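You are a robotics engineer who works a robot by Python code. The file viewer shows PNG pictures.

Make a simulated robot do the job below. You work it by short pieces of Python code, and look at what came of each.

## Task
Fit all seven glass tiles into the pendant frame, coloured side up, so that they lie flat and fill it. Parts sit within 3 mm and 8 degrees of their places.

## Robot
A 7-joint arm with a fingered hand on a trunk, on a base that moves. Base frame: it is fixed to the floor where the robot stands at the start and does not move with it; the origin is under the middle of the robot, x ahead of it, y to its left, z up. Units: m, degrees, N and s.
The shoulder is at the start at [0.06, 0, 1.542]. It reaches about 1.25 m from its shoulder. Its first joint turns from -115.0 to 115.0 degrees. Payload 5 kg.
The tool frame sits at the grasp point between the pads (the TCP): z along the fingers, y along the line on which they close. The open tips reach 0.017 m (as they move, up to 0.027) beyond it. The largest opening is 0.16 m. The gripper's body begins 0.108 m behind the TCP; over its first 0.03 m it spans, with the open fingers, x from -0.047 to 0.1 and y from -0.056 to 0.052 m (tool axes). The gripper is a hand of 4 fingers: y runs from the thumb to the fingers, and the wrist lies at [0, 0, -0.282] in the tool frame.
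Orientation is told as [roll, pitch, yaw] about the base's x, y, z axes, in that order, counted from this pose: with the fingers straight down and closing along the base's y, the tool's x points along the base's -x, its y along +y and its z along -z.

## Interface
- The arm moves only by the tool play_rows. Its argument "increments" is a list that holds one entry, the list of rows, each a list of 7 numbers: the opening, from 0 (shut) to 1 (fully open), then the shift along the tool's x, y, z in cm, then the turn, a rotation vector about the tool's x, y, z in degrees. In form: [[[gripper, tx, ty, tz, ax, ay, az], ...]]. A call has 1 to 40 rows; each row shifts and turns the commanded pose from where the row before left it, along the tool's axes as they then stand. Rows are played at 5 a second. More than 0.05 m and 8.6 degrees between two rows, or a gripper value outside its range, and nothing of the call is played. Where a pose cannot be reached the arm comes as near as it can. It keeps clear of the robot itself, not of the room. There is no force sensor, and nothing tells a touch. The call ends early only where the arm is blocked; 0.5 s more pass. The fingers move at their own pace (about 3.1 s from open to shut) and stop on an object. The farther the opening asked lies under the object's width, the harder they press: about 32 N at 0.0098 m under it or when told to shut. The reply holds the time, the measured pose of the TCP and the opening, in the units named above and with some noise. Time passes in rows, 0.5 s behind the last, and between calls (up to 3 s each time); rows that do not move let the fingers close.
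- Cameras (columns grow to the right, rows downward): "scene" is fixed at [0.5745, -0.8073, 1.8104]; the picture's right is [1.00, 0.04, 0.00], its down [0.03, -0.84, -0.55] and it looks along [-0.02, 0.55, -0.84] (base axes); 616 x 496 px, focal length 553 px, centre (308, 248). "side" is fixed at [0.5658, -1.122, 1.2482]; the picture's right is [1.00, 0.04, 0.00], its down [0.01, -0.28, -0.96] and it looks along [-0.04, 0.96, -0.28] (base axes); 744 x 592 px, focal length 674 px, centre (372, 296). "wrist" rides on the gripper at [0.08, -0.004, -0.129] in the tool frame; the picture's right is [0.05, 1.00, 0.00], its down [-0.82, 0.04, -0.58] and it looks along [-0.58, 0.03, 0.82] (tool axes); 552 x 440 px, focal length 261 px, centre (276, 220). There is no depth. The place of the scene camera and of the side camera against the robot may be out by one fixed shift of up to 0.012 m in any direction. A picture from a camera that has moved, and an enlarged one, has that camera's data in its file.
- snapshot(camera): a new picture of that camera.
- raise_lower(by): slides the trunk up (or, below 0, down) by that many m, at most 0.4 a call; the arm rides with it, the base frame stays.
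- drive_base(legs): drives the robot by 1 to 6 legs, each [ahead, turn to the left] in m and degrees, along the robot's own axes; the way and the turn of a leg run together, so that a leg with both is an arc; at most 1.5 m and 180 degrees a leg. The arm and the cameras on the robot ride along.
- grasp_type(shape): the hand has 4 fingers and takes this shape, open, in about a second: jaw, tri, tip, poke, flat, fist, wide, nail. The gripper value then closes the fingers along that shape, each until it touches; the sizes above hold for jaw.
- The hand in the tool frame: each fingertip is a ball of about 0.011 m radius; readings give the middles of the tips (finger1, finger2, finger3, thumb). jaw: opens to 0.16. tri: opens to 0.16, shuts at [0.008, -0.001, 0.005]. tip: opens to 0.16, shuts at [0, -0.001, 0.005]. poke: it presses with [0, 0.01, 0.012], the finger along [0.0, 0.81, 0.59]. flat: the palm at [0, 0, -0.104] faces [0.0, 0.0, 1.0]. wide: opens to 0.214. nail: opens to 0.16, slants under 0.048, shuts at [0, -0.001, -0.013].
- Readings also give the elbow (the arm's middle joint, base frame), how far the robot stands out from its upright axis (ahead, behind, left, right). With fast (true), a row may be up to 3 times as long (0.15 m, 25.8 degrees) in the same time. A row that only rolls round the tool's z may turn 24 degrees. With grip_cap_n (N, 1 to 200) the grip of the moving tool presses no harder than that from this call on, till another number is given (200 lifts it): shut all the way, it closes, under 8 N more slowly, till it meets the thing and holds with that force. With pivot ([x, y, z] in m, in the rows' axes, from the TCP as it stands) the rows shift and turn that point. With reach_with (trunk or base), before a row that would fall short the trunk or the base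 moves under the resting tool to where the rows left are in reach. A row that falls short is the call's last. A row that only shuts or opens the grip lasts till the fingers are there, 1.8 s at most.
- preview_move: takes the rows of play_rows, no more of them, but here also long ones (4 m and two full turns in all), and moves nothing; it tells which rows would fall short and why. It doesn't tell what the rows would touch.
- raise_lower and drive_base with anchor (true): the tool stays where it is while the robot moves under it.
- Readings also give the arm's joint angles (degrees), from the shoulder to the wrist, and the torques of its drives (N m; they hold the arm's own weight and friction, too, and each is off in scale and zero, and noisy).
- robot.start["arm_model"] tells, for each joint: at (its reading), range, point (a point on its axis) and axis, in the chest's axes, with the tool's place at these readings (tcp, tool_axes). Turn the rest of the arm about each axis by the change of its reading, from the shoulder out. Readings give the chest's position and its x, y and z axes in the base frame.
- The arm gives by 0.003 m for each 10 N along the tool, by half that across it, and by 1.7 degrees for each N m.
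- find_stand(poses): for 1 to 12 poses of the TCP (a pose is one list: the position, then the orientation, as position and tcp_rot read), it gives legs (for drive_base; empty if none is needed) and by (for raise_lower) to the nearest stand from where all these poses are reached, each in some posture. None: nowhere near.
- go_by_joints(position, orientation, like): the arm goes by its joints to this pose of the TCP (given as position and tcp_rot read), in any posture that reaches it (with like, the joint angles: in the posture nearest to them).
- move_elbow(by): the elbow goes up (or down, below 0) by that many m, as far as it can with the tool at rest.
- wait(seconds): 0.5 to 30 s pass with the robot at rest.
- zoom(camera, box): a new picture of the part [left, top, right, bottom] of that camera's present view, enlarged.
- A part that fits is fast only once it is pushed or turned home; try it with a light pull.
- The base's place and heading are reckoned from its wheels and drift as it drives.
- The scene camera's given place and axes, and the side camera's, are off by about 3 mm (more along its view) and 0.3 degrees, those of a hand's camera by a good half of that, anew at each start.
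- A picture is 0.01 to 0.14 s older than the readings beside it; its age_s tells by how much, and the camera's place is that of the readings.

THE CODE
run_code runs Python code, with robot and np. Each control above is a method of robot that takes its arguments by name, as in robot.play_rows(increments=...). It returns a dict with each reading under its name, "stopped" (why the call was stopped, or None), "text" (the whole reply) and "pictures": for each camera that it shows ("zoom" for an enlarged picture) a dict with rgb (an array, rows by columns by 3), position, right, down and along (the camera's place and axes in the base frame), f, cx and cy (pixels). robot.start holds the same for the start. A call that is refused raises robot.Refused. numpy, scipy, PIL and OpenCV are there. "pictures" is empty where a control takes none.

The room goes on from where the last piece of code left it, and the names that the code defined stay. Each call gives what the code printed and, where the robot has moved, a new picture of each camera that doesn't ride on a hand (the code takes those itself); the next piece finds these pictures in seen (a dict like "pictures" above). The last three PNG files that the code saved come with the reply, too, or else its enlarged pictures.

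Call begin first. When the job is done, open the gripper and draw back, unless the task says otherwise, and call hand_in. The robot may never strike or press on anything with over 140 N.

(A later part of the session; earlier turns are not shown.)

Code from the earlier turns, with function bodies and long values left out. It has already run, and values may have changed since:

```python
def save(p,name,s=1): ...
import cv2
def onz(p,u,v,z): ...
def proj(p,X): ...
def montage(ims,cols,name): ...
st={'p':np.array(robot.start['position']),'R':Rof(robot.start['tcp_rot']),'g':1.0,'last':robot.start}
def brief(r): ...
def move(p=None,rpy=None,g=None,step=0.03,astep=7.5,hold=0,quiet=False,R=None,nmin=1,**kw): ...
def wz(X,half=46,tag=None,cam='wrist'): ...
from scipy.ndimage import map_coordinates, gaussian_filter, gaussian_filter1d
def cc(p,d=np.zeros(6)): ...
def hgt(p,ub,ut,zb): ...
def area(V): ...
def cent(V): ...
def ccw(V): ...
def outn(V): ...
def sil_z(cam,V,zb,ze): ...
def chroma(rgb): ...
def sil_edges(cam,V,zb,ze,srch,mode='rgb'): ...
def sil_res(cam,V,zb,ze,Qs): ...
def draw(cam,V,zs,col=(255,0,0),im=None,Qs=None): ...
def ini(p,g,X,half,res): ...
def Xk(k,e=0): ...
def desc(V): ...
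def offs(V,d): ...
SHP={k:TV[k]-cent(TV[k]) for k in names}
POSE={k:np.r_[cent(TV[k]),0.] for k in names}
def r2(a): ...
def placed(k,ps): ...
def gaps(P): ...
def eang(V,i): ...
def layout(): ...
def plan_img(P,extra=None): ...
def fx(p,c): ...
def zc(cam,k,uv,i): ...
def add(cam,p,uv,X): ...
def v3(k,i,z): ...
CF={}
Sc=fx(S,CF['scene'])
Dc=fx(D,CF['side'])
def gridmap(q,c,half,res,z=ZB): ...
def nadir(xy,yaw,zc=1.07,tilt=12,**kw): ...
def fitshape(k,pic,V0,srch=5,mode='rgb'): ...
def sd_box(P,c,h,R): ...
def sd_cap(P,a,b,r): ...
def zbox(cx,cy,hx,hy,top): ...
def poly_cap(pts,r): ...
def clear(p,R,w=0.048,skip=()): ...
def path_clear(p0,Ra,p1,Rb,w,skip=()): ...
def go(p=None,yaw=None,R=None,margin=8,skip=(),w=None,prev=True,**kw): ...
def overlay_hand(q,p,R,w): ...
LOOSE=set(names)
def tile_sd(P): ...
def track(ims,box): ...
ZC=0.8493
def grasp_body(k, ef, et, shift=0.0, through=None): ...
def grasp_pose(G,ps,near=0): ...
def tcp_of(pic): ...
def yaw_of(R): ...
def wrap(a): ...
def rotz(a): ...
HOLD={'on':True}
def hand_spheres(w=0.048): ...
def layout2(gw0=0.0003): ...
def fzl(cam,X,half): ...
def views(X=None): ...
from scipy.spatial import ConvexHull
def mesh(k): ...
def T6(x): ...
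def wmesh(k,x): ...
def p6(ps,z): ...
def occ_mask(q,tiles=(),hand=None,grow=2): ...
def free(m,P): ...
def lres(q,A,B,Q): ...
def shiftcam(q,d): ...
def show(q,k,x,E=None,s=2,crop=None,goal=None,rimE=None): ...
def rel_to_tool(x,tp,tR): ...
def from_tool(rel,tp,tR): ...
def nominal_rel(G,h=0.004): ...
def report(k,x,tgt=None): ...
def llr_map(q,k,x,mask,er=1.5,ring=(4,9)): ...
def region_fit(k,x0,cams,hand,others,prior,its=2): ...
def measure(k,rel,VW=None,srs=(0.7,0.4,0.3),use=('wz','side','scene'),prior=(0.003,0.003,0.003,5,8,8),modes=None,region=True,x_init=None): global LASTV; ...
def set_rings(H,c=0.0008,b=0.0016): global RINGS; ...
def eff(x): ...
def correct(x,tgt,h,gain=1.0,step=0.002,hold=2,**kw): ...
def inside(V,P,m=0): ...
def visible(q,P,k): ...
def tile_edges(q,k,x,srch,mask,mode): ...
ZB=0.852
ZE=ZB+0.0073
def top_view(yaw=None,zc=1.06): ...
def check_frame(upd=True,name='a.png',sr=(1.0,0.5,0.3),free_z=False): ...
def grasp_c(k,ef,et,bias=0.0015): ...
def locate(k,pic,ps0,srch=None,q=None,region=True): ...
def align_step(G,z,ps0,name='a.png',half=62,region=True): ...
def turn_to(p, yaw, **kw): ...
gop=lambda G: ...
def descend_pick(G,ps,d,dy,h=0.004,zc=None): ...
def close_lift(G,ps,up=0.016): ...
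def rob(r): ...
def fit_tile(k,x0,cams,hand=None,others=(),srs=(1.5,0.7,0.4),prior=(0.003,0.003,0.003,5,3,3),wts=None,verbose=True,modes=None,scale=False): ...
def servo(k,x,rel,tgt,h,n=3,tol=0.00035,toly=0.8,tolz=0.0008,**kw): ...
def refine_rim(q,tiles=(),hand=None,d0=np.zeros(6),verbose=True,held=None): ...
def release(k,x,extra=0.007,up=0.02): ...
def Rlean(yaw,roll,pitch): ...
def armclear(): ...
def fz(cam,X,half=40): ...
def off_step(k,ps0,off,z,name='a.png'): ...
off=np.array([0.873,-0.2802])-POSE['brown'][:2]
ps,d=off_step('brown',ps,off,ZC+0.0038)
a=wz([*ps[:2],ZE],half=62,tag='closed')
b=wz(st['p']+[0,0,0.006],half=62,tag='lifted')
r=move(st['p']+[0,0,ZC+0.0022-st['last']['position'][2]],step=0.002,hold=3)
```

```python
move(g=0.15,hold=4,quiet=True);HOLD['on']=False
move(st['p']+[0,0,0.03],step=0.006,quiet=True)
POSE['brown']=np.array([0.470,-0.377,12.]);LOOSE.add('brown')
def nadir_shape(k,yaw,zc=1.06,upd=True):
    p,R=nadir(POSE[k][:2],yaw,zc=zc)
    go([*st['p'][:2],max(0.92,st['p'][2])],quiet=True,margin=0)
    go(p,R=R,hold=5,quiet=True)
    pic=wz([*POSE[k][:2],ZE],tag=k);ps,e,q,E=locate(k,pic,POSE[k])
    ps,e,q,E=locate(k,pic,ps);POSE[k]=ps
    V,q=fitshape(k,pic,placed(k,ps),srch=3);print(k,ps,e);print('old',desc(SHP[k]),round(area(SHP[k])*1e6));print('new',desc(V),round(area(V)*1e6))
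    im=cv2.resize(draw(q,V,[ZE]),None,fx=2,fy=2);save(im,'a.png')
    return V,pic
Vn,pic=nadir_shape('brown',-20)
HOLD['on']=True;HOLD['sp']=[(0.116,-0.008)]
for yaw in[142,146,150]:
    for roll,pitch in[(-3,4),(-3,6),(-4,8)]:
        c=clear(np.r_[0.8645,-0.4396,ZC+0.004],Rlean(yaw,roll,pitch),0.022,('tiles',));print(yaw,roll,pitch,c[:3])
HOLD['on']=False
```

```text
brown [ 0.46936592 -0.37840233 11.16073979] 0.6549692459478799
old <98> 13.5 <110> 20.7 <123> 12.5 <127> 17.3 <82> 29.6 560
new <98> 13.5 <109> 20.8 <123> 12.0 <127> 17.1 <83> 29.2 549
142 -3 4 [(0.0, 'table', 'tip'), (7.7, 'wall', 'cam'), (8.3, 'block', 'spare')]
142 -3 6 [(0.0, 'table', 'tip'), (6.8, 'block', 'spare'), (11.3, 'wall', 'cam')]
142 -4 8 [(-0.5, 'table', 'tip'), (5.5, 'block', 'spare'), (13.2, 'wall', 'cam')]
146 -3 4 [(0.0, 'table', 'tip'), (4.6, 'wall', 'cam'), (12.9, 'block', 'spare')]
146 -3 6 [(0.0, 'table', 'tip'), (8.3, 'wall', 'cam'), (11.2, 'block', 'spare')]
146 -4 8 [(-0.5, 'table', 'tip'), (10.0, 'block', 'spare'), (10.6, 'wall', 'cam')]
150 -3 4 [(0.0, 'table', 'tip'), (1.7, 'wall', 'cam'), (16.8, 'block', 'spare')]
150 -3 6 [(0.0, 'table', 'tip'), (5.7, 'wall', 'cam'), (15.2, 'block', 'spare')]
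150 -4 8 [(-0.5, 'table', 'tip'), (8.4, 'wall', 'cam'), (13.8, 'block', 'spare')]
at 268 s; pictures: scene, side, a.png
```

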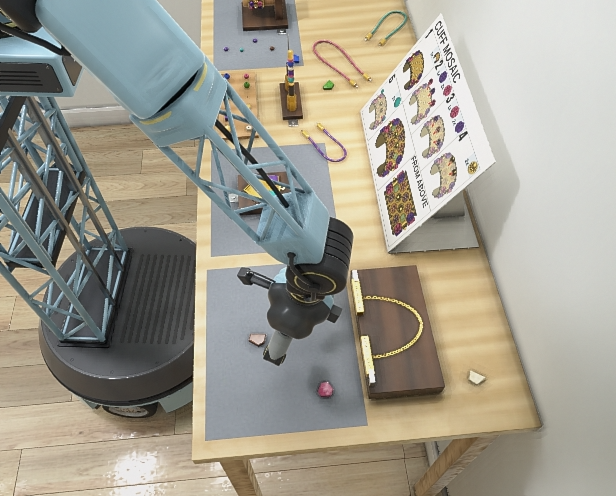

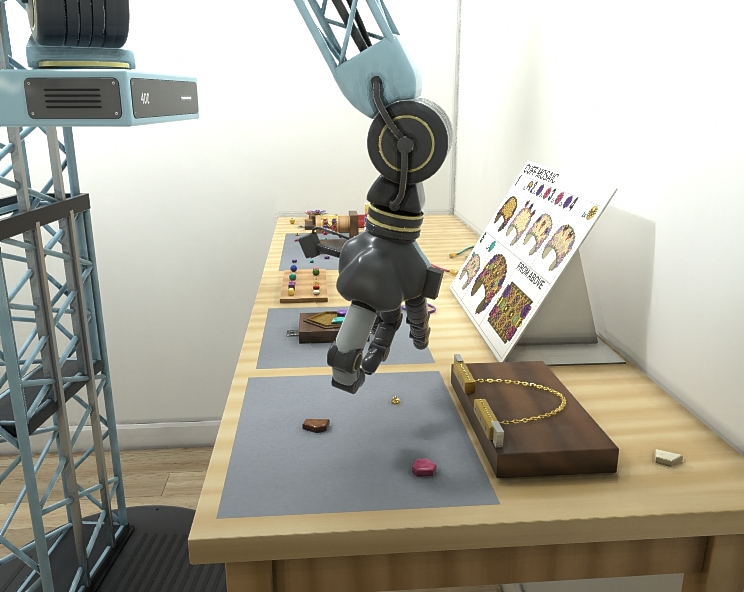

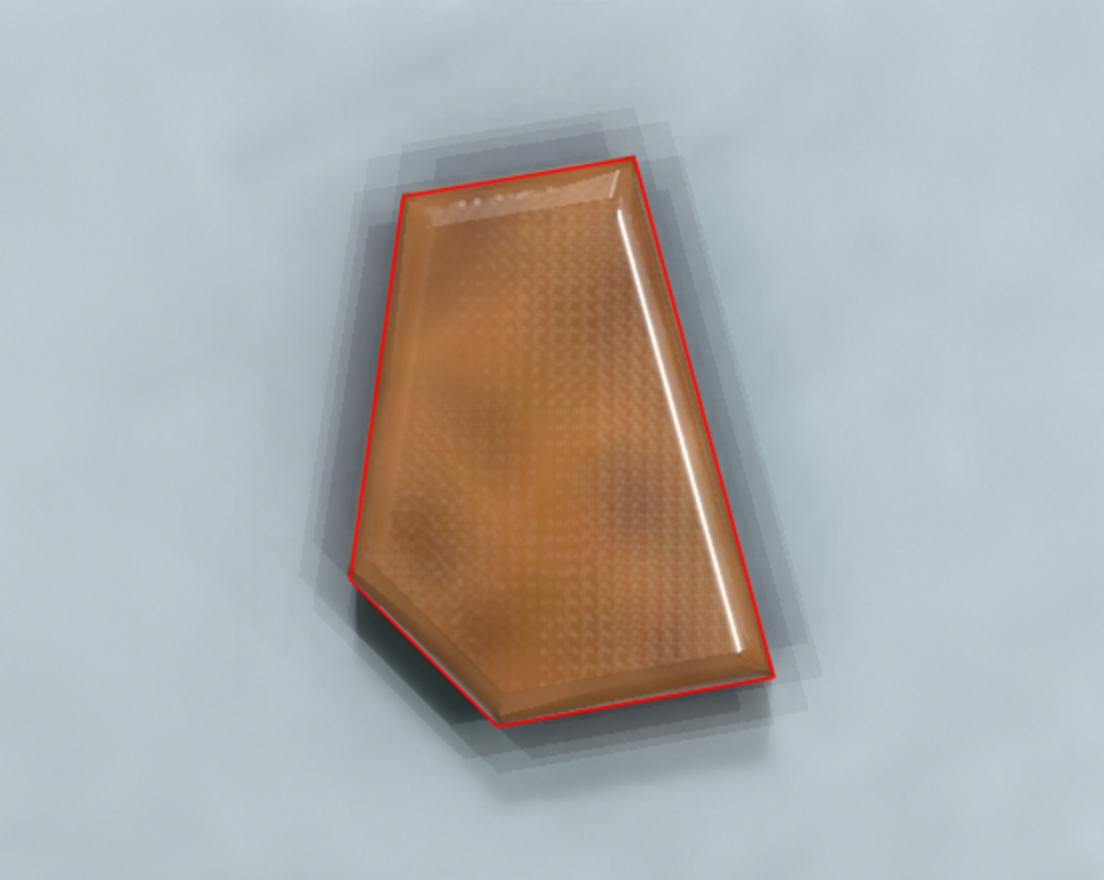

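```python
def set_shape(k,V):
    c=cent(V);SHP[k]=(V-c)@r2(POSE[k][2]);POSE[k][:2]=c
set_shape('brown',Vn)
go([0.52,-0.39,0.96],yaw=-20,quiet=True);st['yaw']=-20
turn_to([0.62,-0.42,0.97],-214)
Rc_=Rlean(146,-3,6);G=grasp_c('cream',1,3,0.001);m,yaw=grasp_pose(G,POSE['cream'],150);print(m,yaw,G['w'])
go([0.80,-0.43,0.95],R=Rc_,g=(G['w']-0.0065+0.011)/0.16,quiet=True);print(armclear())
go([m[0]-0.006,m[1],0.91],quiet=True,step=0.015)
go([m[0]-0.003,m[1],0.875],hold=3,step=0.008,skip=('tiles',));print(armclear())
off=m-POSE['cream'][:2]
ps,d=off_step('cream',POSE['cream'],off,ZC+0.012)
save(fz('side',[0.87,-0.44,0.96],150),'b.png',1.5)
```

```text
t 274.8 pos [0.6242, -0.4189, 0.9717] rot [-0.2, -0.1, 146.0] w 0.0234 stop None q [23.9, 57.0, -17.9, 94.7, 28.8, 33.0, 65.4]
[ 0.86473955 -0.44000902] 150.1139927187857 0.018835013079216506
{'sign': 0.217, 'wall': 0.109, 'spike1': 0.549, 'spike2': 0.605}
t 279.9 pos [0.8645, -0.4386, 0.8749] rot [3.0, 5.8, 146.2] w 0.0234 stop None q [18.2, 84.2, -24.3, 46.0, 27.1, 48.3, 86.3]
{'sign': 0.175, 'wall': 0.048, 'spike1': 0.482, 'spike2': 0.543}
tile [ 0.8631 -0.4396  0.2893] fit 0.21 tcp [ 0.8664 -0.4374  0.8747] err [ -4.6  -2.5 -13.5]
at 280 s; pictures: scene, side, a.png, b.png
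```

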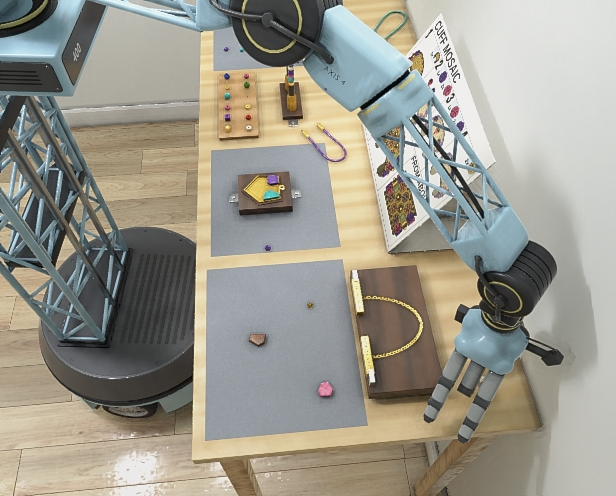

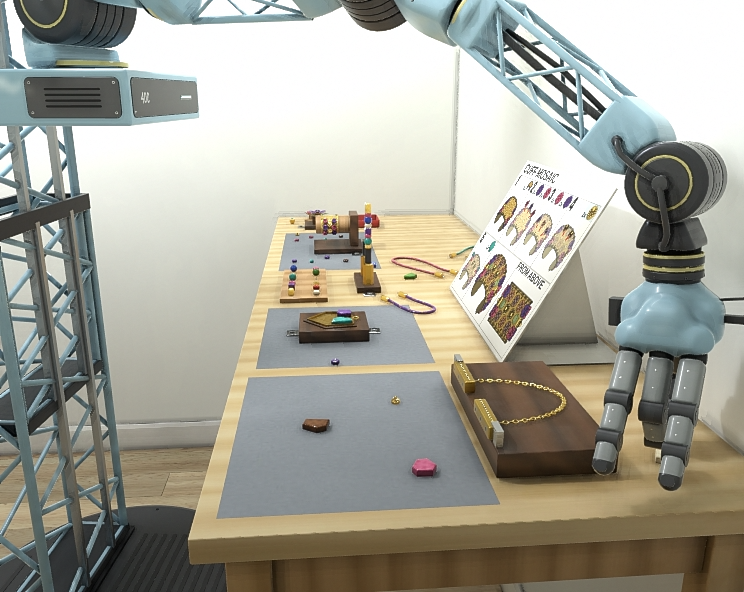

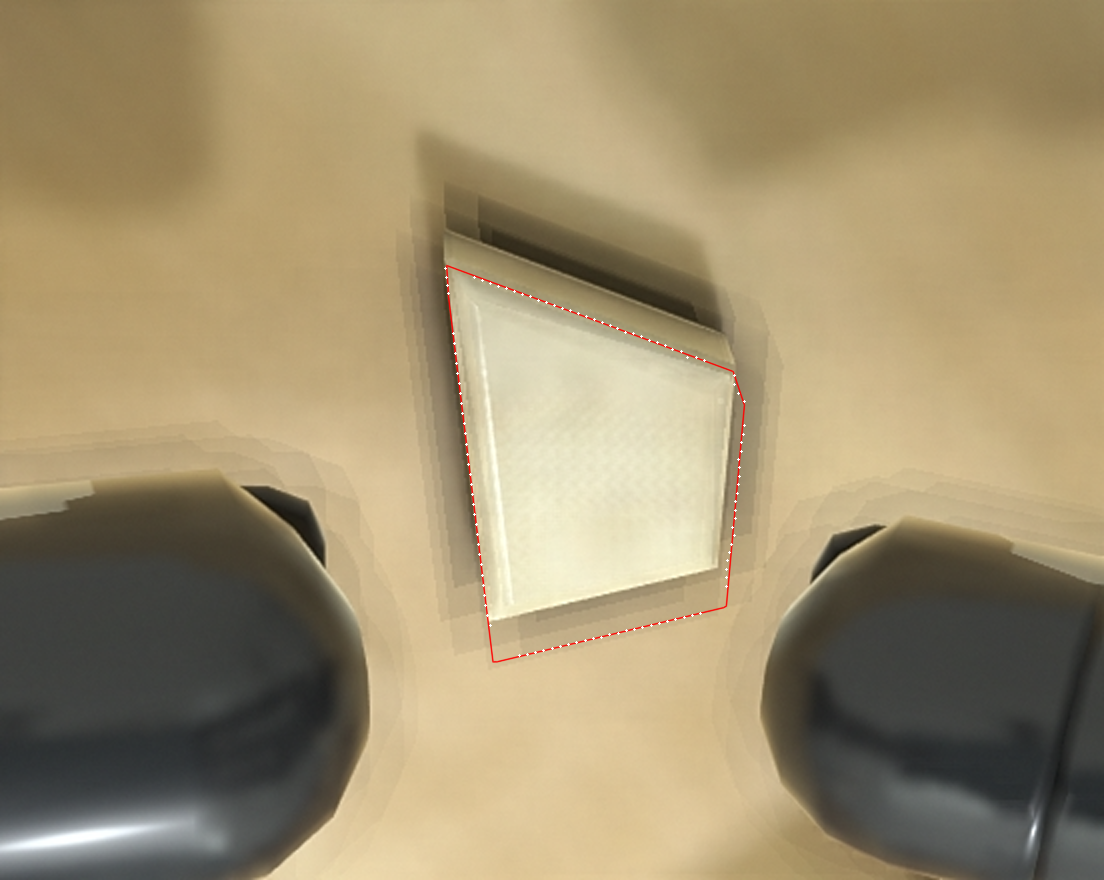

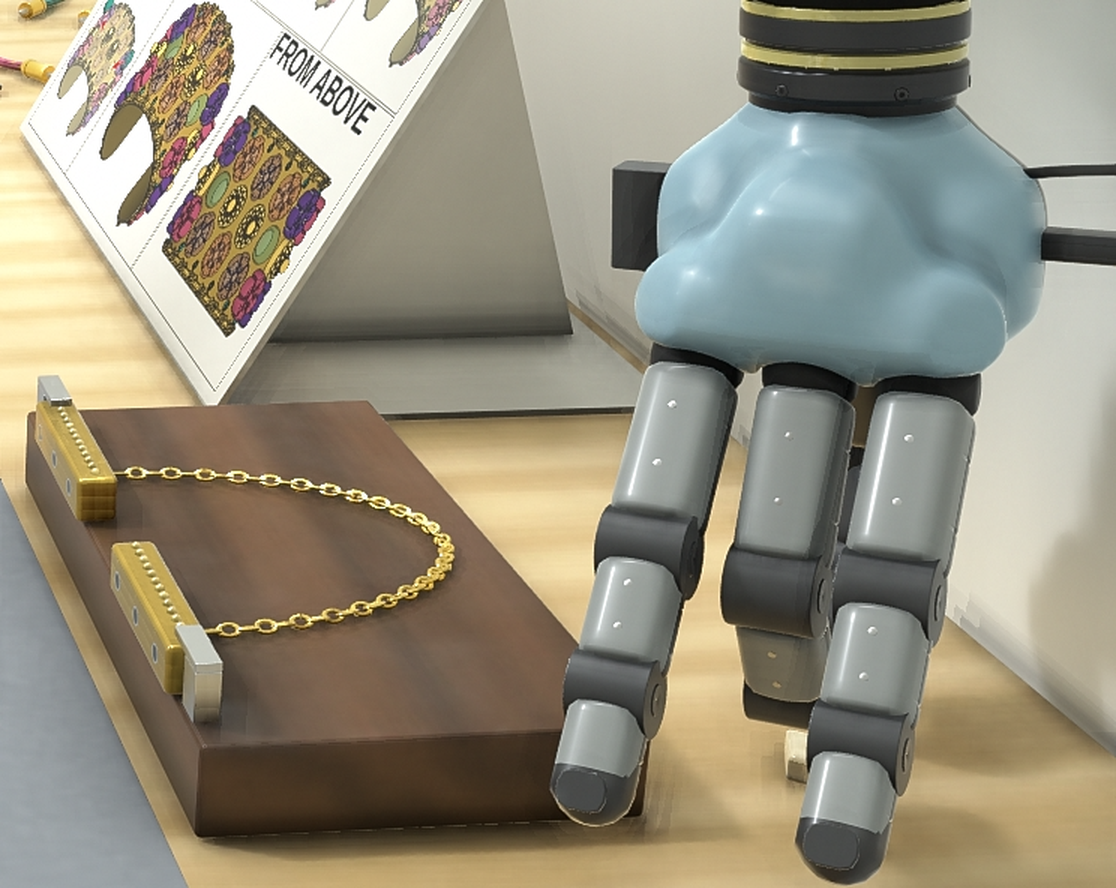

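```python
def grads(q):
    if '_g' not in q:
        f=gaussian_filter(q['rgb'].astype(np.float32),(1.2,1.2,0));q['_g']=(np.gradient(f,axis=1),np.gradient(f,axis=0))
    return q['_g']
def sil_samples(q,k,x,mask):
    M=wmesh(k,x);uv=proj(q,M);hv=ConvexHull(uv).vertices;P=[];N=[];P3=[]
    for i,j in zip(hv,np.roll(hv,-1)):
        L=np.linalg.norm(uv[i]-uv[j])
        if L<10: continue
        t=np.linspace(0.08,0.92,max(2,int(L/5)))[:,None];P.append(uv[i]*(1-t)+uv[j]*t);P3.append(M[i]*(1-t)+M[j]*t);d=(uv[j]-uv[i])/L;N.append(np.tile([d[1],-d[0]],(len(t),1)))
    P,N,P3=np.vstack(P),np.vstack(N),np.vstack(P3);h,w=mask.shape
    ok=(P[:,0]>2)&(P[:,0]<w-2)&(P[:,1]>2)&(P[:,1]<h-2);ok[ok]=mask[P[ok,1].astype(int),P[ok,0].astype(int)]==0
    return P[ok],N[ok],P3[ok]
def edge_score(q,P,N):
    gx,gy=grads(q);h,w=gx.shape[:2];i=np.clip(P[...,1].astype(int),0,h-1);j=np.clip(P[...,0].astype(int),0,w-1)
    g=gx[i,j]*N[:,0,None]+gy[i,j]*N[:,1,None];return np.minimum(np.linalg.norm(g,axis=-1),25).mean(-1)
def locate(k,pic,ps0,srch=None,q=None,region=True,rng=5,dyaws=(-3,-1.5,0,1.5,3)):
    q=cc(pic) if q is None else q;tp,tR=tcp_of(pic);hand=(tp+[0,0,0.001],tR,st['last']['width']);x0=p6(ps0,ZB);pr=(0.005,0.005,0.00002,8,0.02,0.02)
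    mask=occ_mask(q,[],hand,1);s_=q['f']/((x0[:3]-q['position'])@q['along'])/1000;m=int(rng*s_);best=(-1,)
    Dg=np.stack(np.meshgrid(np.arange(-m,m+1,1.5),np.arange(-m,m+1,1.5)),-1).reshape(-1,2)
    for dy in dyaws:
        xx=x0+[0,0,0,dy,0,0];P,N,_=sil_samples(q,k,xx,mask);sc=edge_score(q,P[None]+Dg[:,None],N);i=sc.argmax()
        if sc[i]>best[0]: best=(sc[i],xx,Dg[i])
    x0=best[1];u=proj(q,x0[:3]+[0,0,0.004])+best[2];x0[:2]=onz(q,*u,ZB+0.004)[:2]
    x,Es=fit_tile(k,x0,[q],hand,[],srs=(0.6,0.4),prior=pr,verbose=False)
    M=wmesh(k,x);e=np.median(np.abs(np.concatenate([lres(q,M[i],M[j],Q) for i,j,Q in Es[0]])))
    return x[[0,1,3]],e,q,Es[0]
ps,d=off_step('cream',POSE['cream'],off,ZC+0.012,'b.png')
assert np.linalg.norm(ps[:2]-[0.866,-0.4408])<0.002
move(st['p']+d,step=0.004,hold=3,quiet=True)
ps,d=off_step('cream',ps,off,ZC+0.006)
move(st['p']+d*[0.8,0.8,1],step=0.003,hold=3,quiet=True)
ps,d=off_step('cream',ps,off,ZC+0.003)
move(st['p']+d*[0.6,0.6,0.8],step=0.002,hold=3)
ps,d=off_step('cream',ps,off,ZC+0.003)
print(clear(np.array(st['last']['position']),st['R'],0.023,('tiles',))[:4])
```

```text
tile [ 0.8661 -0.4406  0.3435] fit 0.5 tcp [ 0.8664 -0.4374  0.8747] err [ -1.6  -3.5 -13.5]
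tile [ 0.8663 -0.44    0.0437] fit 1.47 tcp [ 0.8641 -0.4404  0.8632] err [ 0.8  0.1 -7.9]
tile [ 0.8666 -0.4405  0.3672] fit 0.66 tcp [ 0.8657 -0.4404  0.8548] err [-0.5 -0.4 -2.2]
t 283.6 pos [0.864, -0.4413, 0.853] rot [3.0, 5.8, 146.2] w 0.0234 stop None q [19.0, 86.7, -24.2, 43.3, 27.1, 48.3, 86.7]
tile [ 0.8665 -0.4393  0.3281] fit 0.64 tcp [ 0.8661 -0.4398  0.8534] err [-0.9  0.2 -0.9]
[(-0.3, 'table', 'tip'), (9.0, 'wall', 'cam'), (12.1, 'block', 'spare'), (80.1, 'clamp', 'spare')]
at 284 s; pictures: scene, side, b.png, a.png
```

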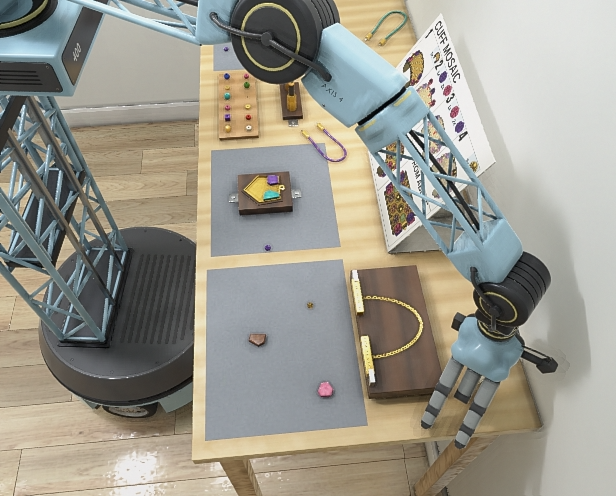

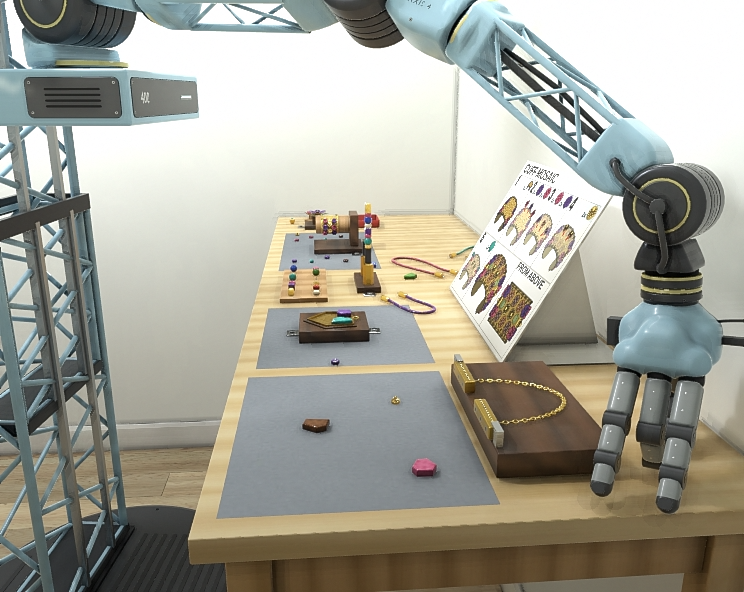

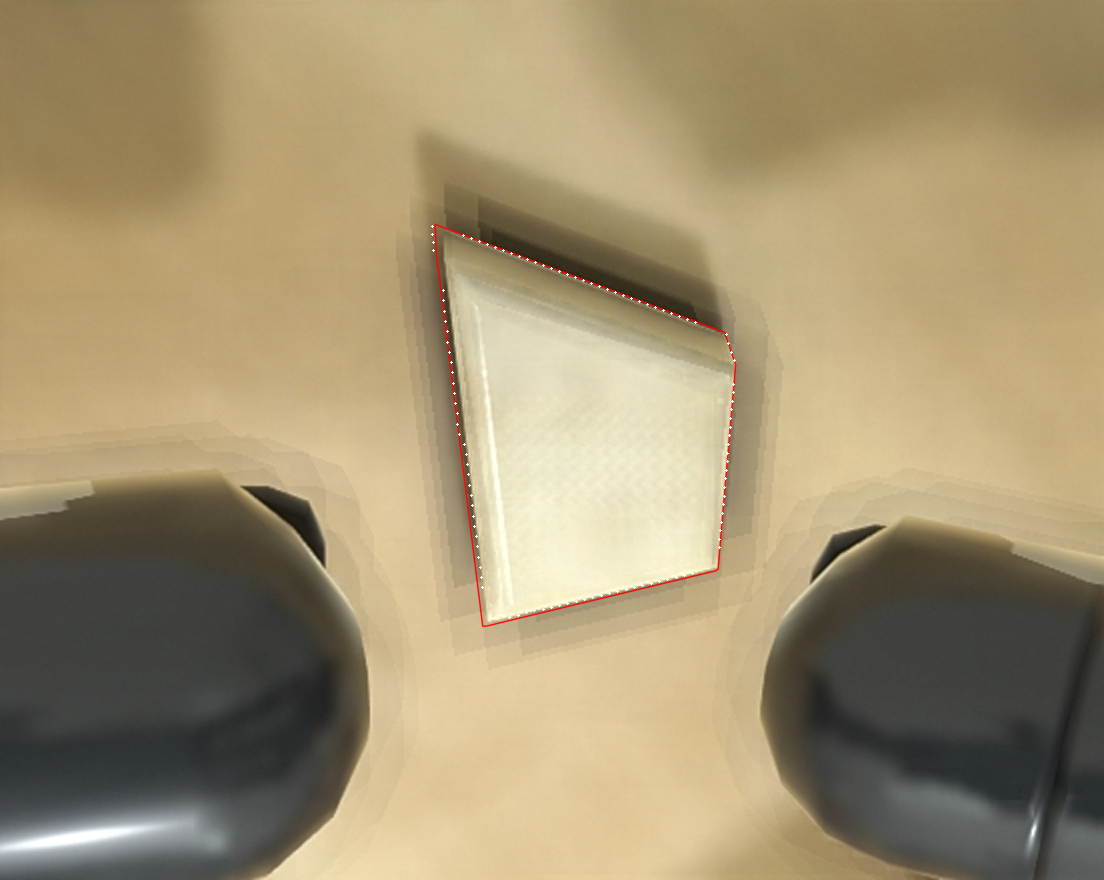

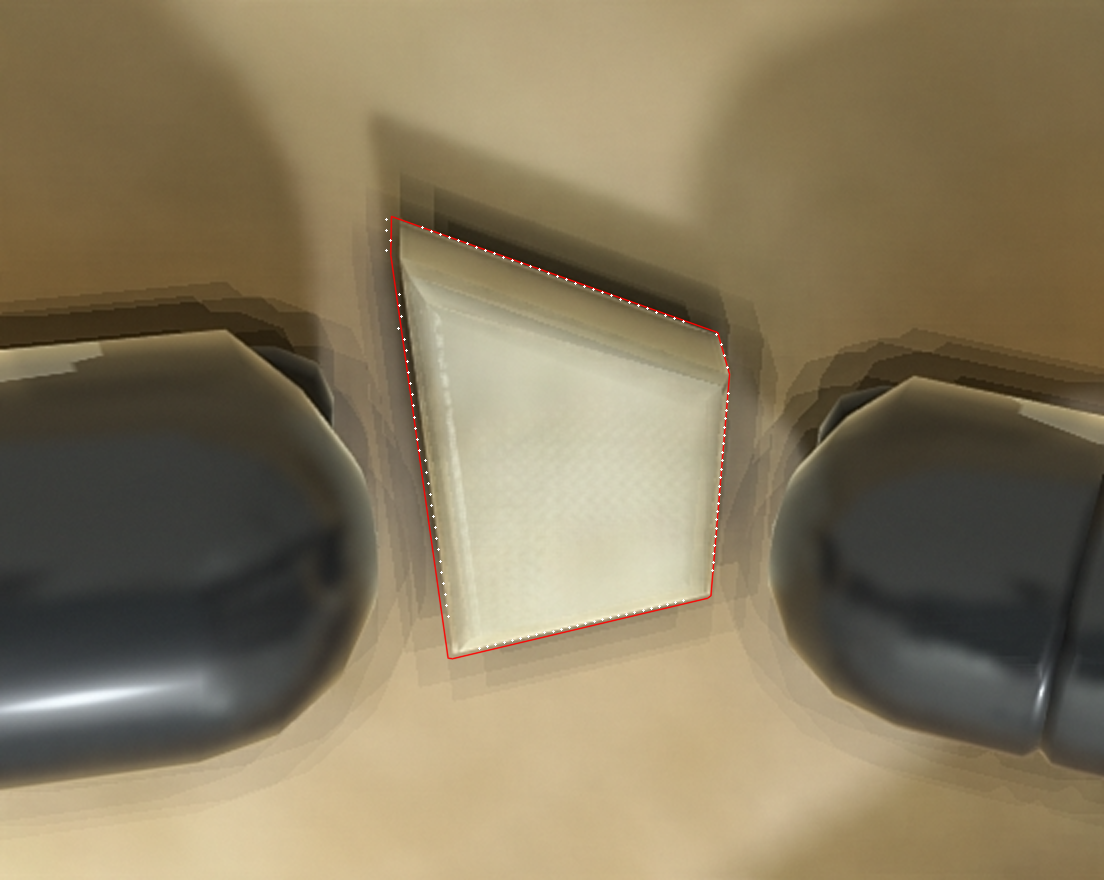

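```python
move(st['p']+[-0.0005,0,-0.0012],step=0.002,hold=2)
r=move(g=0.03,hold=8,grip_cap_n=2);print(r['fingertips']);zpick=r['position'][2]
a=wz([*ps[:2],ZE],half=62,tag='closed')
r=move(st['p']+[0,0,0.010],step=0.004,quiet=True)
r=move(st['p']+[0,0,0.008],step=0.004,hold=2,grip_cap_n=3);print(r['fingertips']);HOLD['on']=True;HOLD['sp']=[(0.114,-0.007),(0.108,-0.003)]
b=wz(st['p']+[0,0,0.006],half=62,tag='lifted')
montage([a['rgb'],b['rgb']],2,'a.png')
```

```text
t 284.3 pos [0.8645, -0.4416, 0.8509] rot [3.0, 5.8, 146.2] w 0.0234 stop None q [19.0, 86.9, -24.3, 43.1, 27.1, 48.4, 86.8]
t 286.9 pos [0.8646, -0.4414, 0.8512] rot [2.9, 5.7, 146.2] w 0.0116 stop None q [19.0, 86.9, -24.2, 43.1, 27.1, 48.3, 86.8]
[[0.0294, 0.119, -0.01], [-0.0004, 0.0151, -0.0127], [-0.03, 0.1156, -0.0081], [0.0002, -0.0197, -0.0145]]
t 288.9 pos [0.8624, -0.4412, 0.8706] rot [3.0, 5.8, 146.2] w 0.0109 stop None q [18.6, 84.7, -24.2, 45.5, 27.0, 48.3, 86.2]
[[0.0293, 0.113, -0.0073], [0.0, 0.0149, -0.0104], [-0.0299, 0.1114, -0.0033], [0.0002, -0.0197, -0.0145]]
at 289 s; pictures: scene, side, a.png
```

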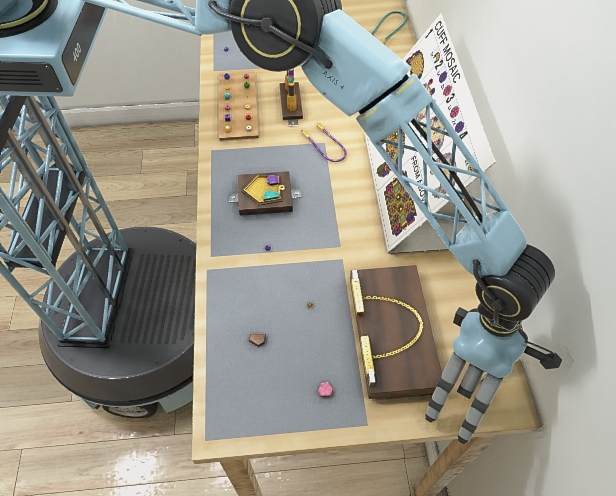

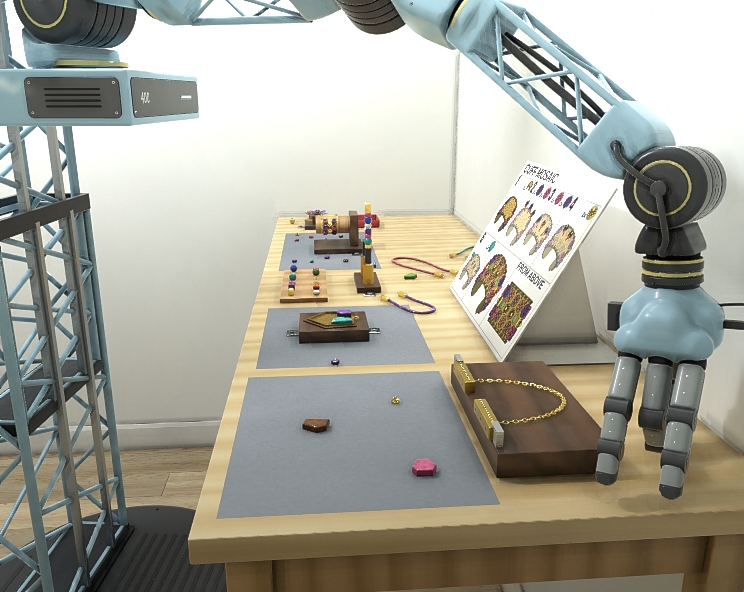

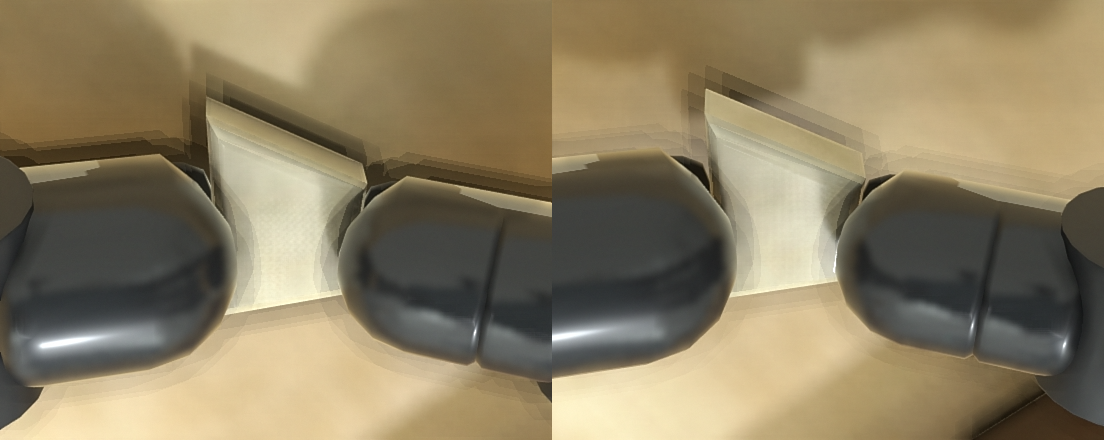

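```python
LOOSE.discard('cream')
go([0.858,-0.445,0.94],quiet=True,margin=4,step=0.012)
go([0.46,-0.48,0.94],quiet=True,step=0.03)
go([0.46,-0.48,0.866],hold=2,step=0.012,margin=3,grip_cap_n=2,quiet=True)
r=move(st['p']+[0,0,zpick+0.003-st['last']['position'][2]],step=0.003,hold=3)
r=move(st['p']+[0,0,zpick+0.0003-st['last']['position'][2]],step=0.002,hold=3)
c=np.array(r['position'][:2])
move(g=0.125,hold=4,quiet=True);HOLD['on']=False
move(st['p']+[0,0,0.03],step=0.006,quiet=True)
POSE['cream']=np.r_[c-off,-2.];LOOSE.add('cream')
go([0.48,-0.46,0.94],yaw=-214,quiet=True);st['yaw']=-214
turn_to([0.50,-0.46,0.94],-30)
Vn,pic=nadir_shape('cream',-30)
```

```text
t 297.6 pos [0.4634, -0.4793, 0.8551] rot [3.0, 5.8, 146.1] w 0.0097 stop None q [45.3, 62.1, -4.9, 106.5, 29.3, 5.8, 47.6]
t 298.7 pos [0.4626, -0.4789, 0.8521] rot [3.0, 5.9, 146.2] w 0.0101 stop None q [45.4, 62.4, -4.8, 106.4, 29.3, 5.6, 47.6]
t 309.2 pos [0.5038, -0.4594, 0.9425] rot [-0.1, 0.2, -29.5] w 0.021 stop None q [63.6, 57.3, 22.7, 104.3, -44.6, 28.0, -70.2]
cream [ 0.46752545 -0.47920792 -6.9183463 ] 0.4305752993020888
old <82> 17.8 <106> 16.0 <110> 22.3 <62> 28.7 421
new <82> 17.5 <106> 15.9 <110> 22.0 <62> 28.4 411
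at 311 s; pictures: scene, side, a.png
```

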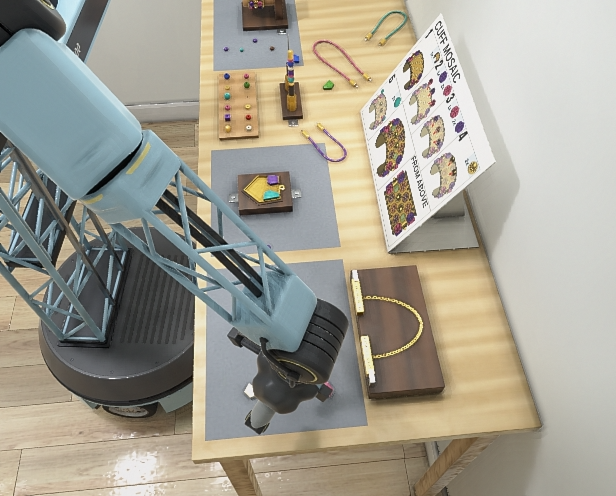

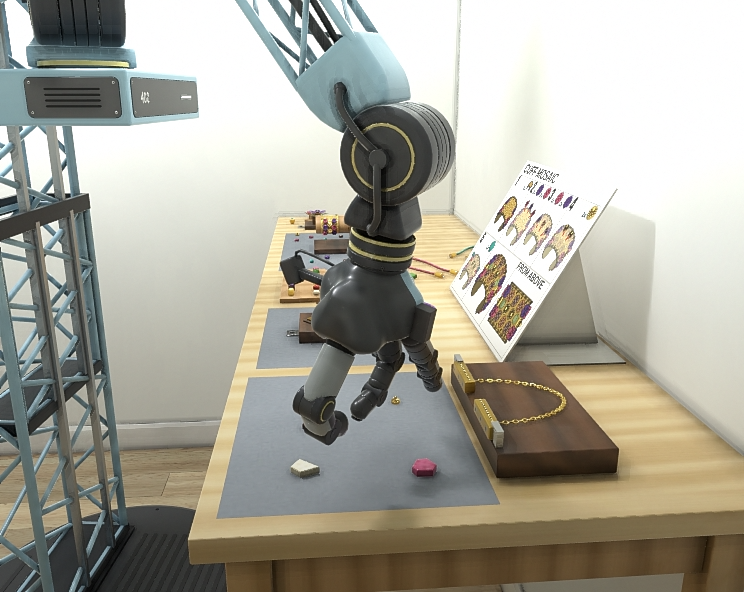

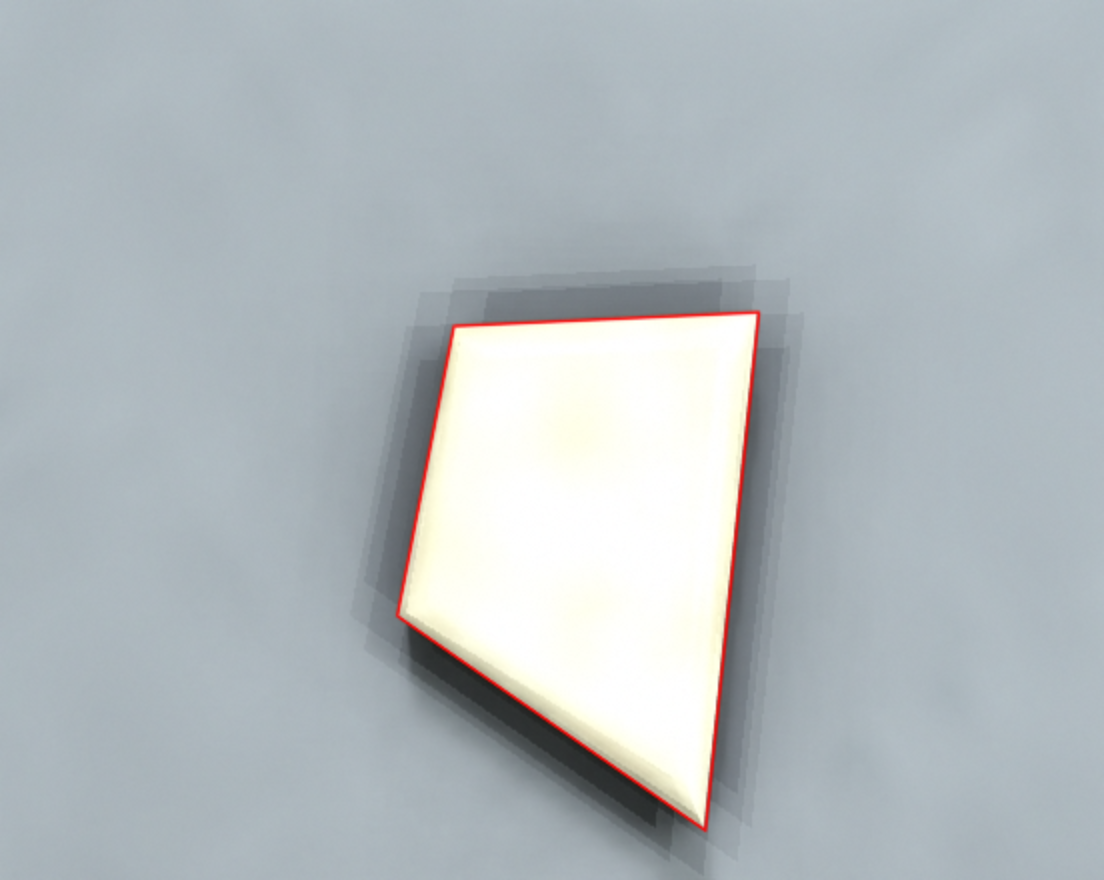

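```python
set_shape('cream',Vn)
GOAL=layout();TG=layout2(0.0002)
go([0.47,-0.40,0.95],yaw=-30,quiet=True);st['yaw']=-30
r=robot.raise_lower(by=0.16,anchor=True);brief(r);st['last']=r
G=grasp_c('brown',3,0);m,yaw=grasp_pose(G,POSE['brown'],-90);print(G,m,yaw,grasp_pose(G,TG['brown'],-40))
turn_to([*m,0.92],yaw,g=gop(G))
go([*m,0.872],hold=3,skip=('tiles',),step=0.012);print(clear(np.r_[m,ZC+0.004],st['R'],0.036,('table',))[:3])
ps,d,dy=align_step(G,ZC+0.009,POSE['brown'])
ps=descend_pick(G,ps,d,dy,h=0.0035)
save(fz('side',[*ps[:2],0.86],40),'c.png',1.5)
```

```text
gap [0.16856339 0.78186216] rms 0.10326498734635788
[[0.1, 0.1], [0.2, 0.13], [0.37, 0.3], [-0.09, -0.02], [0.3, 0.33], [0.13, 0.2], [0.21, 0.22], [0.2, 0.23], [0.12, 0.11], [0.25, 0.18], [0.17, 0.07], [0.09, 0.15]]
[[0.75, 0.75], [0.68, 0.69], [0.79, 0.83], [0.85, 0.8], [0.94, 0.96], [0.7, 0.73], [0.57, 0.59], [0.91, 0.79], [0.91, 0.94], [0.7, 0.77], [0.77, 0.77]]
[[0.8, 0.81], [0.82, 0.74], [1.19, 1.14], [0.43, 0.52], [1.09, 1.15], [0.77, 0.83], [0.8, 0.8], [0.79, 0.84], [0.84, 0.83], [1.1, 1.05], [0.93, 0.77], [0.77, 0.86]]
[[0.18, 0.16], [0.19, 0.2], [0.16, 0.18], [0.27, 0.22], [0.23, 0.26], [0.18, 0.22], [0.09, 0.12], [0.29, 0.21], [0.26, 0.31], [0.16, 0.19], [0.21, 0.2]]
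t 315.2 pos [0.4735, -0.401, 0.9528] rot [0.2, 0.2, -29.8] w 0.021 stop None q [51.9, 68.9, 9.0, 104.9, -51.2, 10.6, -58.1]
{'k': 'brown', 'mid': array([-0.00065979,  0.00048864]), 'ax': array([ 0.94443193, -0.32870706]), 'w': np.float64(0.02909661336209217), 'lo': np.float64(-0.00557898405018236), 'hi': np.float64(0.00750902279069712), 's': np.float64(0.0002446081887508538)} [ 0.46856441 -0.37805906] -98.0295784478185 (array([ 0.43060972, -0.03187192]), np.float64(-41.4552173350219))
t 317.6 pos [0.4723, -0.3783, 0.9217] rot [0.0, 0.0, -98.2] w 0.0351 stop None q [43.8, 71.4, 1.3, 104.9, -17.4, 3.9, -17.8]
t 319.1 pos [0.4722, -0.3781, 0.8743] rot [-0.1, 0.0, -97.8] w 0.0351 stop None q [43.4, 76.8, 0.9, 100.7, -17.5, 2.7, -17.9]
[(0.4, 'tiles', 'tip'), (45.2, 'beads', 'spare'), (47.4, 'clamp', 'sparetip')]
tile [ 0.4697 -0.3786 11.0276] fit px 0.38 tcp [ 0.4732 -0.3787  0.8732] err mm [ -4.2   0.4 -14.9] dyaw -0.3
tile [ 0.4682 -0.3784 12.2691] fit px 1.02 tcp [ 0.4675 -0.3776  0.8604] err mm [ 0.  -0.5 -7.6] dyaw 1.0
tile [ 0.4695 -0.3777 11.2832] fit px 0.41 tcp [ 0.468  -0.378   0.8514] err mm [0.8 0.7 1.4] dyaw -0.0
  dz 0.97
tile [ 0.4703 -0.3759 11.3588] fit px 0.44 tcp [ 0.4698 -0.3755  0.8519] err mm [-0.3 -0.   0.9] dyaw 0.0
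  dz 0.69
tile [ 0.4676 -0.3778 11.3154] fit px 0.7 tcp [ 0.4672 -0.3771  0.8534] err mm [-0.4 -0.4 -0.6] dyaw 0.0
  dz -0.28
at 324 s; pictures: scene, side, a.png, c.png
```

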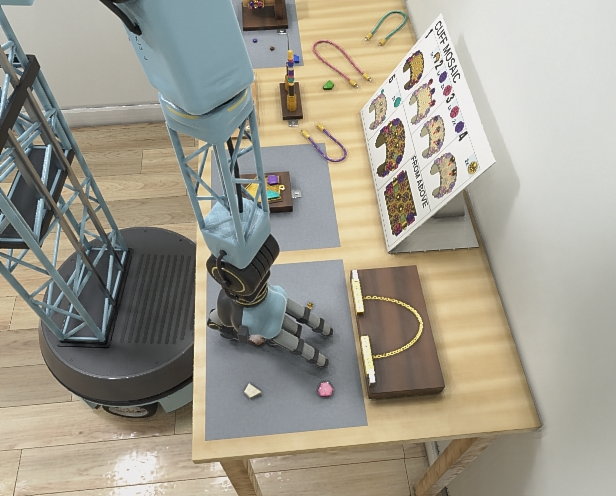

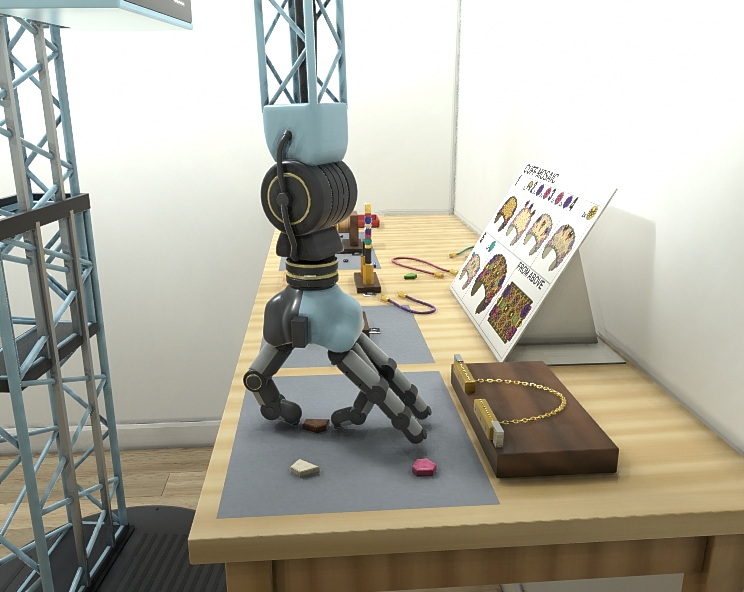

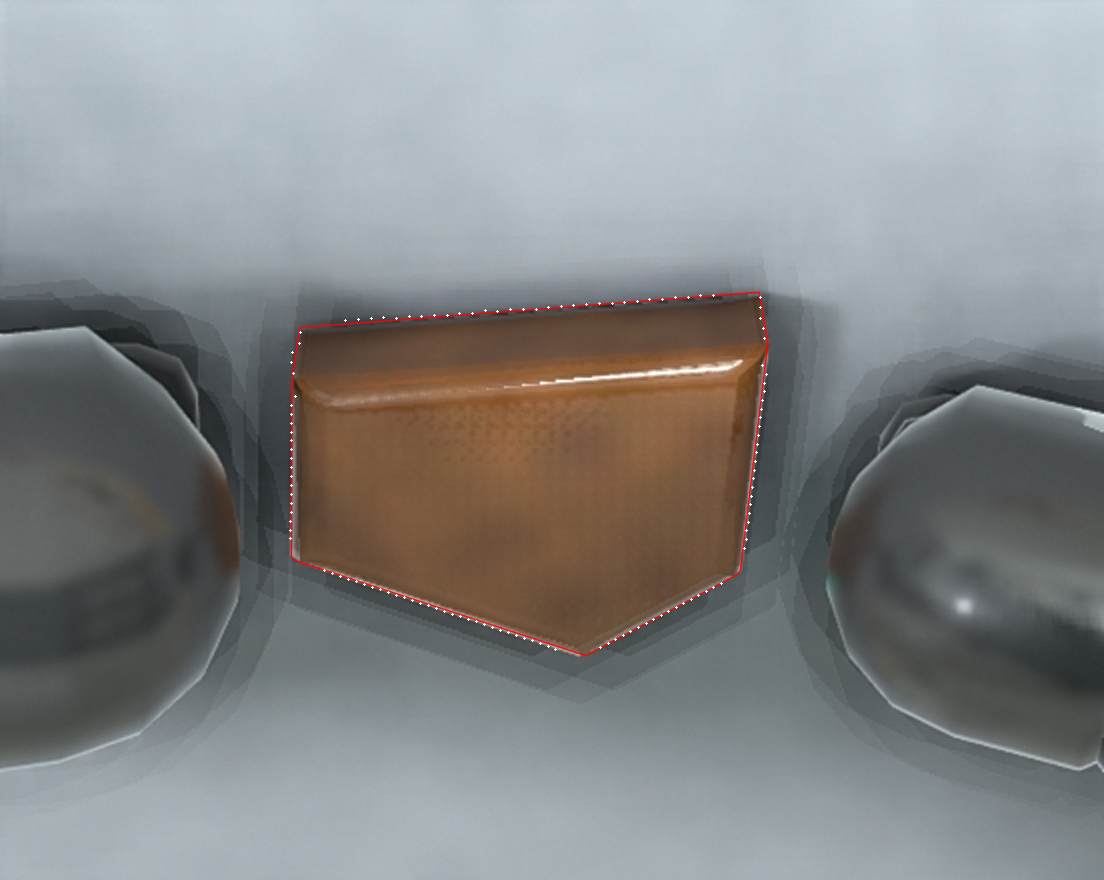

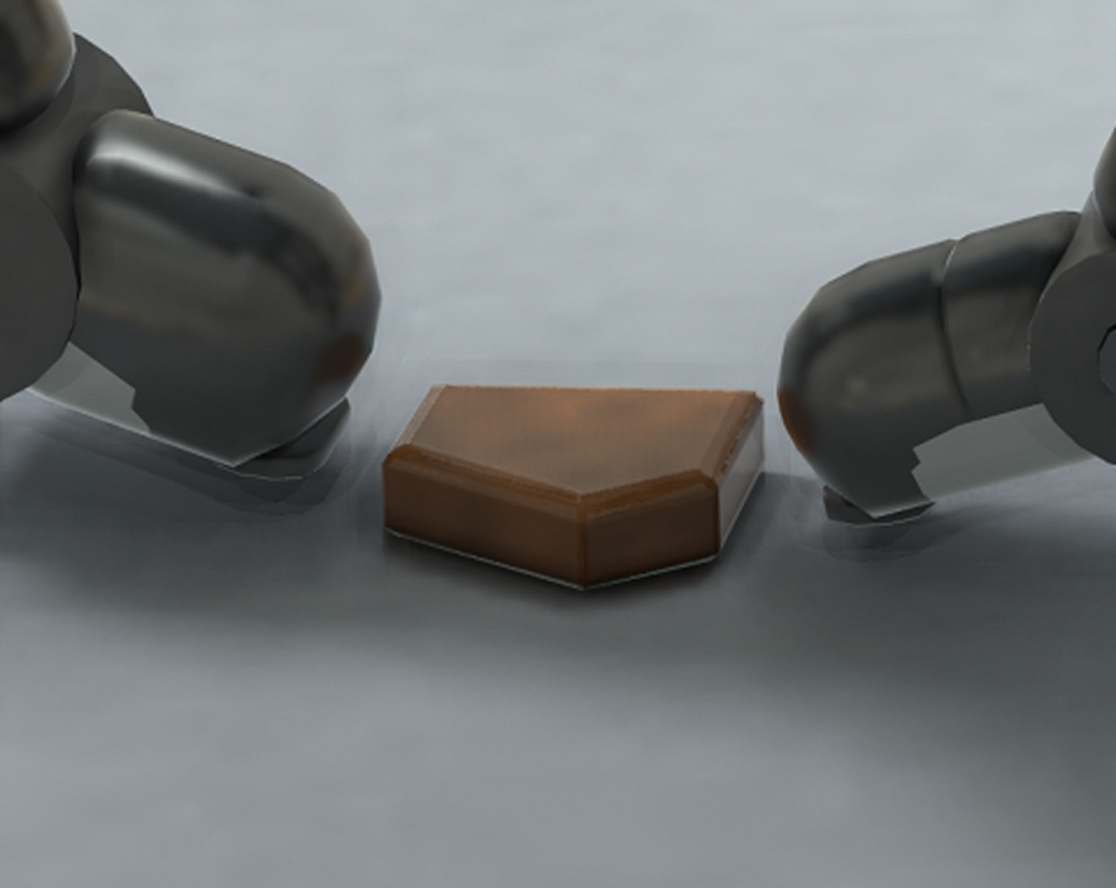

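```python
close_lift(G,ps);LOOSE.discard('brown')
def to_frame(G,near,z=0.888):
    m,yaw=grasp_pose(G,TG[G['k']],near)
    go([*st['p'][:2],max(0.925,st['p'][2])],margin=0,quiet=True,step=0.012)
    turn_to([*m,0.925],yaw,step=0.025,astep=7)
    go([*m,z],hold=3,step=0.01,margin=4)
to_frame(G,-40)
rel=nominal_rel(G,0.005)
x,rel=measure('brown',rel)
```

```text
t 326.5 pos [0.4686, -0.3789, 0.8529] rot [0.0, 0.1, -97.9] w 0.0208 stop None q [43.4, 79.0, 0.7, 99.1, -17.5, 1.9, -17.9]
[[0.0302, 0.1154, -0.0068], [0.0, 0.0194, -0.012], [-0.0303, 0.1159, -0.0081], [0.0005, -0.0262, -0.0147]]
t 328.4 pos [0.4698, -0.3778, 0.8683] rot [0.0, 0.1, -97.9] w 0.019 stop None q [43.5, 77.3, 0.8, 100.6, -17.5, 2.2, -18.0]
[[0.0296, 0.1092, -0.0029], [0.0006, 0.0193, -0.0106], [-0.0302, 0.1055, -0.0007], [-0.0007, -0.0259, -0.0132]]
t 333.1 pos [0.434, -0.0321, 0.9271] rot [-0.1, 0.0, -41.1] w 0.019 stop None q [-3.1, 72.1, -6.9, 127.7, -18.5, -20.7, -30.5]
t 334.6 pos [0.4349, -0.0329, 0.89] rot [0.0, 0.0, -41.2] w 0.019 stop None q [-3.1, 76.7, -6.8, 124.2, -18.1, -21.7, -30.4]
rim: n 123 med px 0.21 d mm [-0.99  0.4   0.2 ] [-0.   -0.03 -0.02]
brown: err xy [ 1.95 -2.89] yaw 1.64 above floor 13.68 tilt [4.  3.4] wall gaps [-0.78, 3.07]
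brown n [75, 42, 28] med mm 0.072 scale -0.0
brown: err xy [ 2.29 -3.07] yaw -0.19 above floor 13.08 tilt [1.1 2.2] wall gaps [-0.46, 3.76]
tcp [ 0.4338 -0.0325  0.8912] in hand mm [-1.18 -1.61  2.92] was [-0.24  0.78  2.3 ] turn [0.6 2.4 0.5]
at 335 s; pictures: scene, side, b.png, a.png
```

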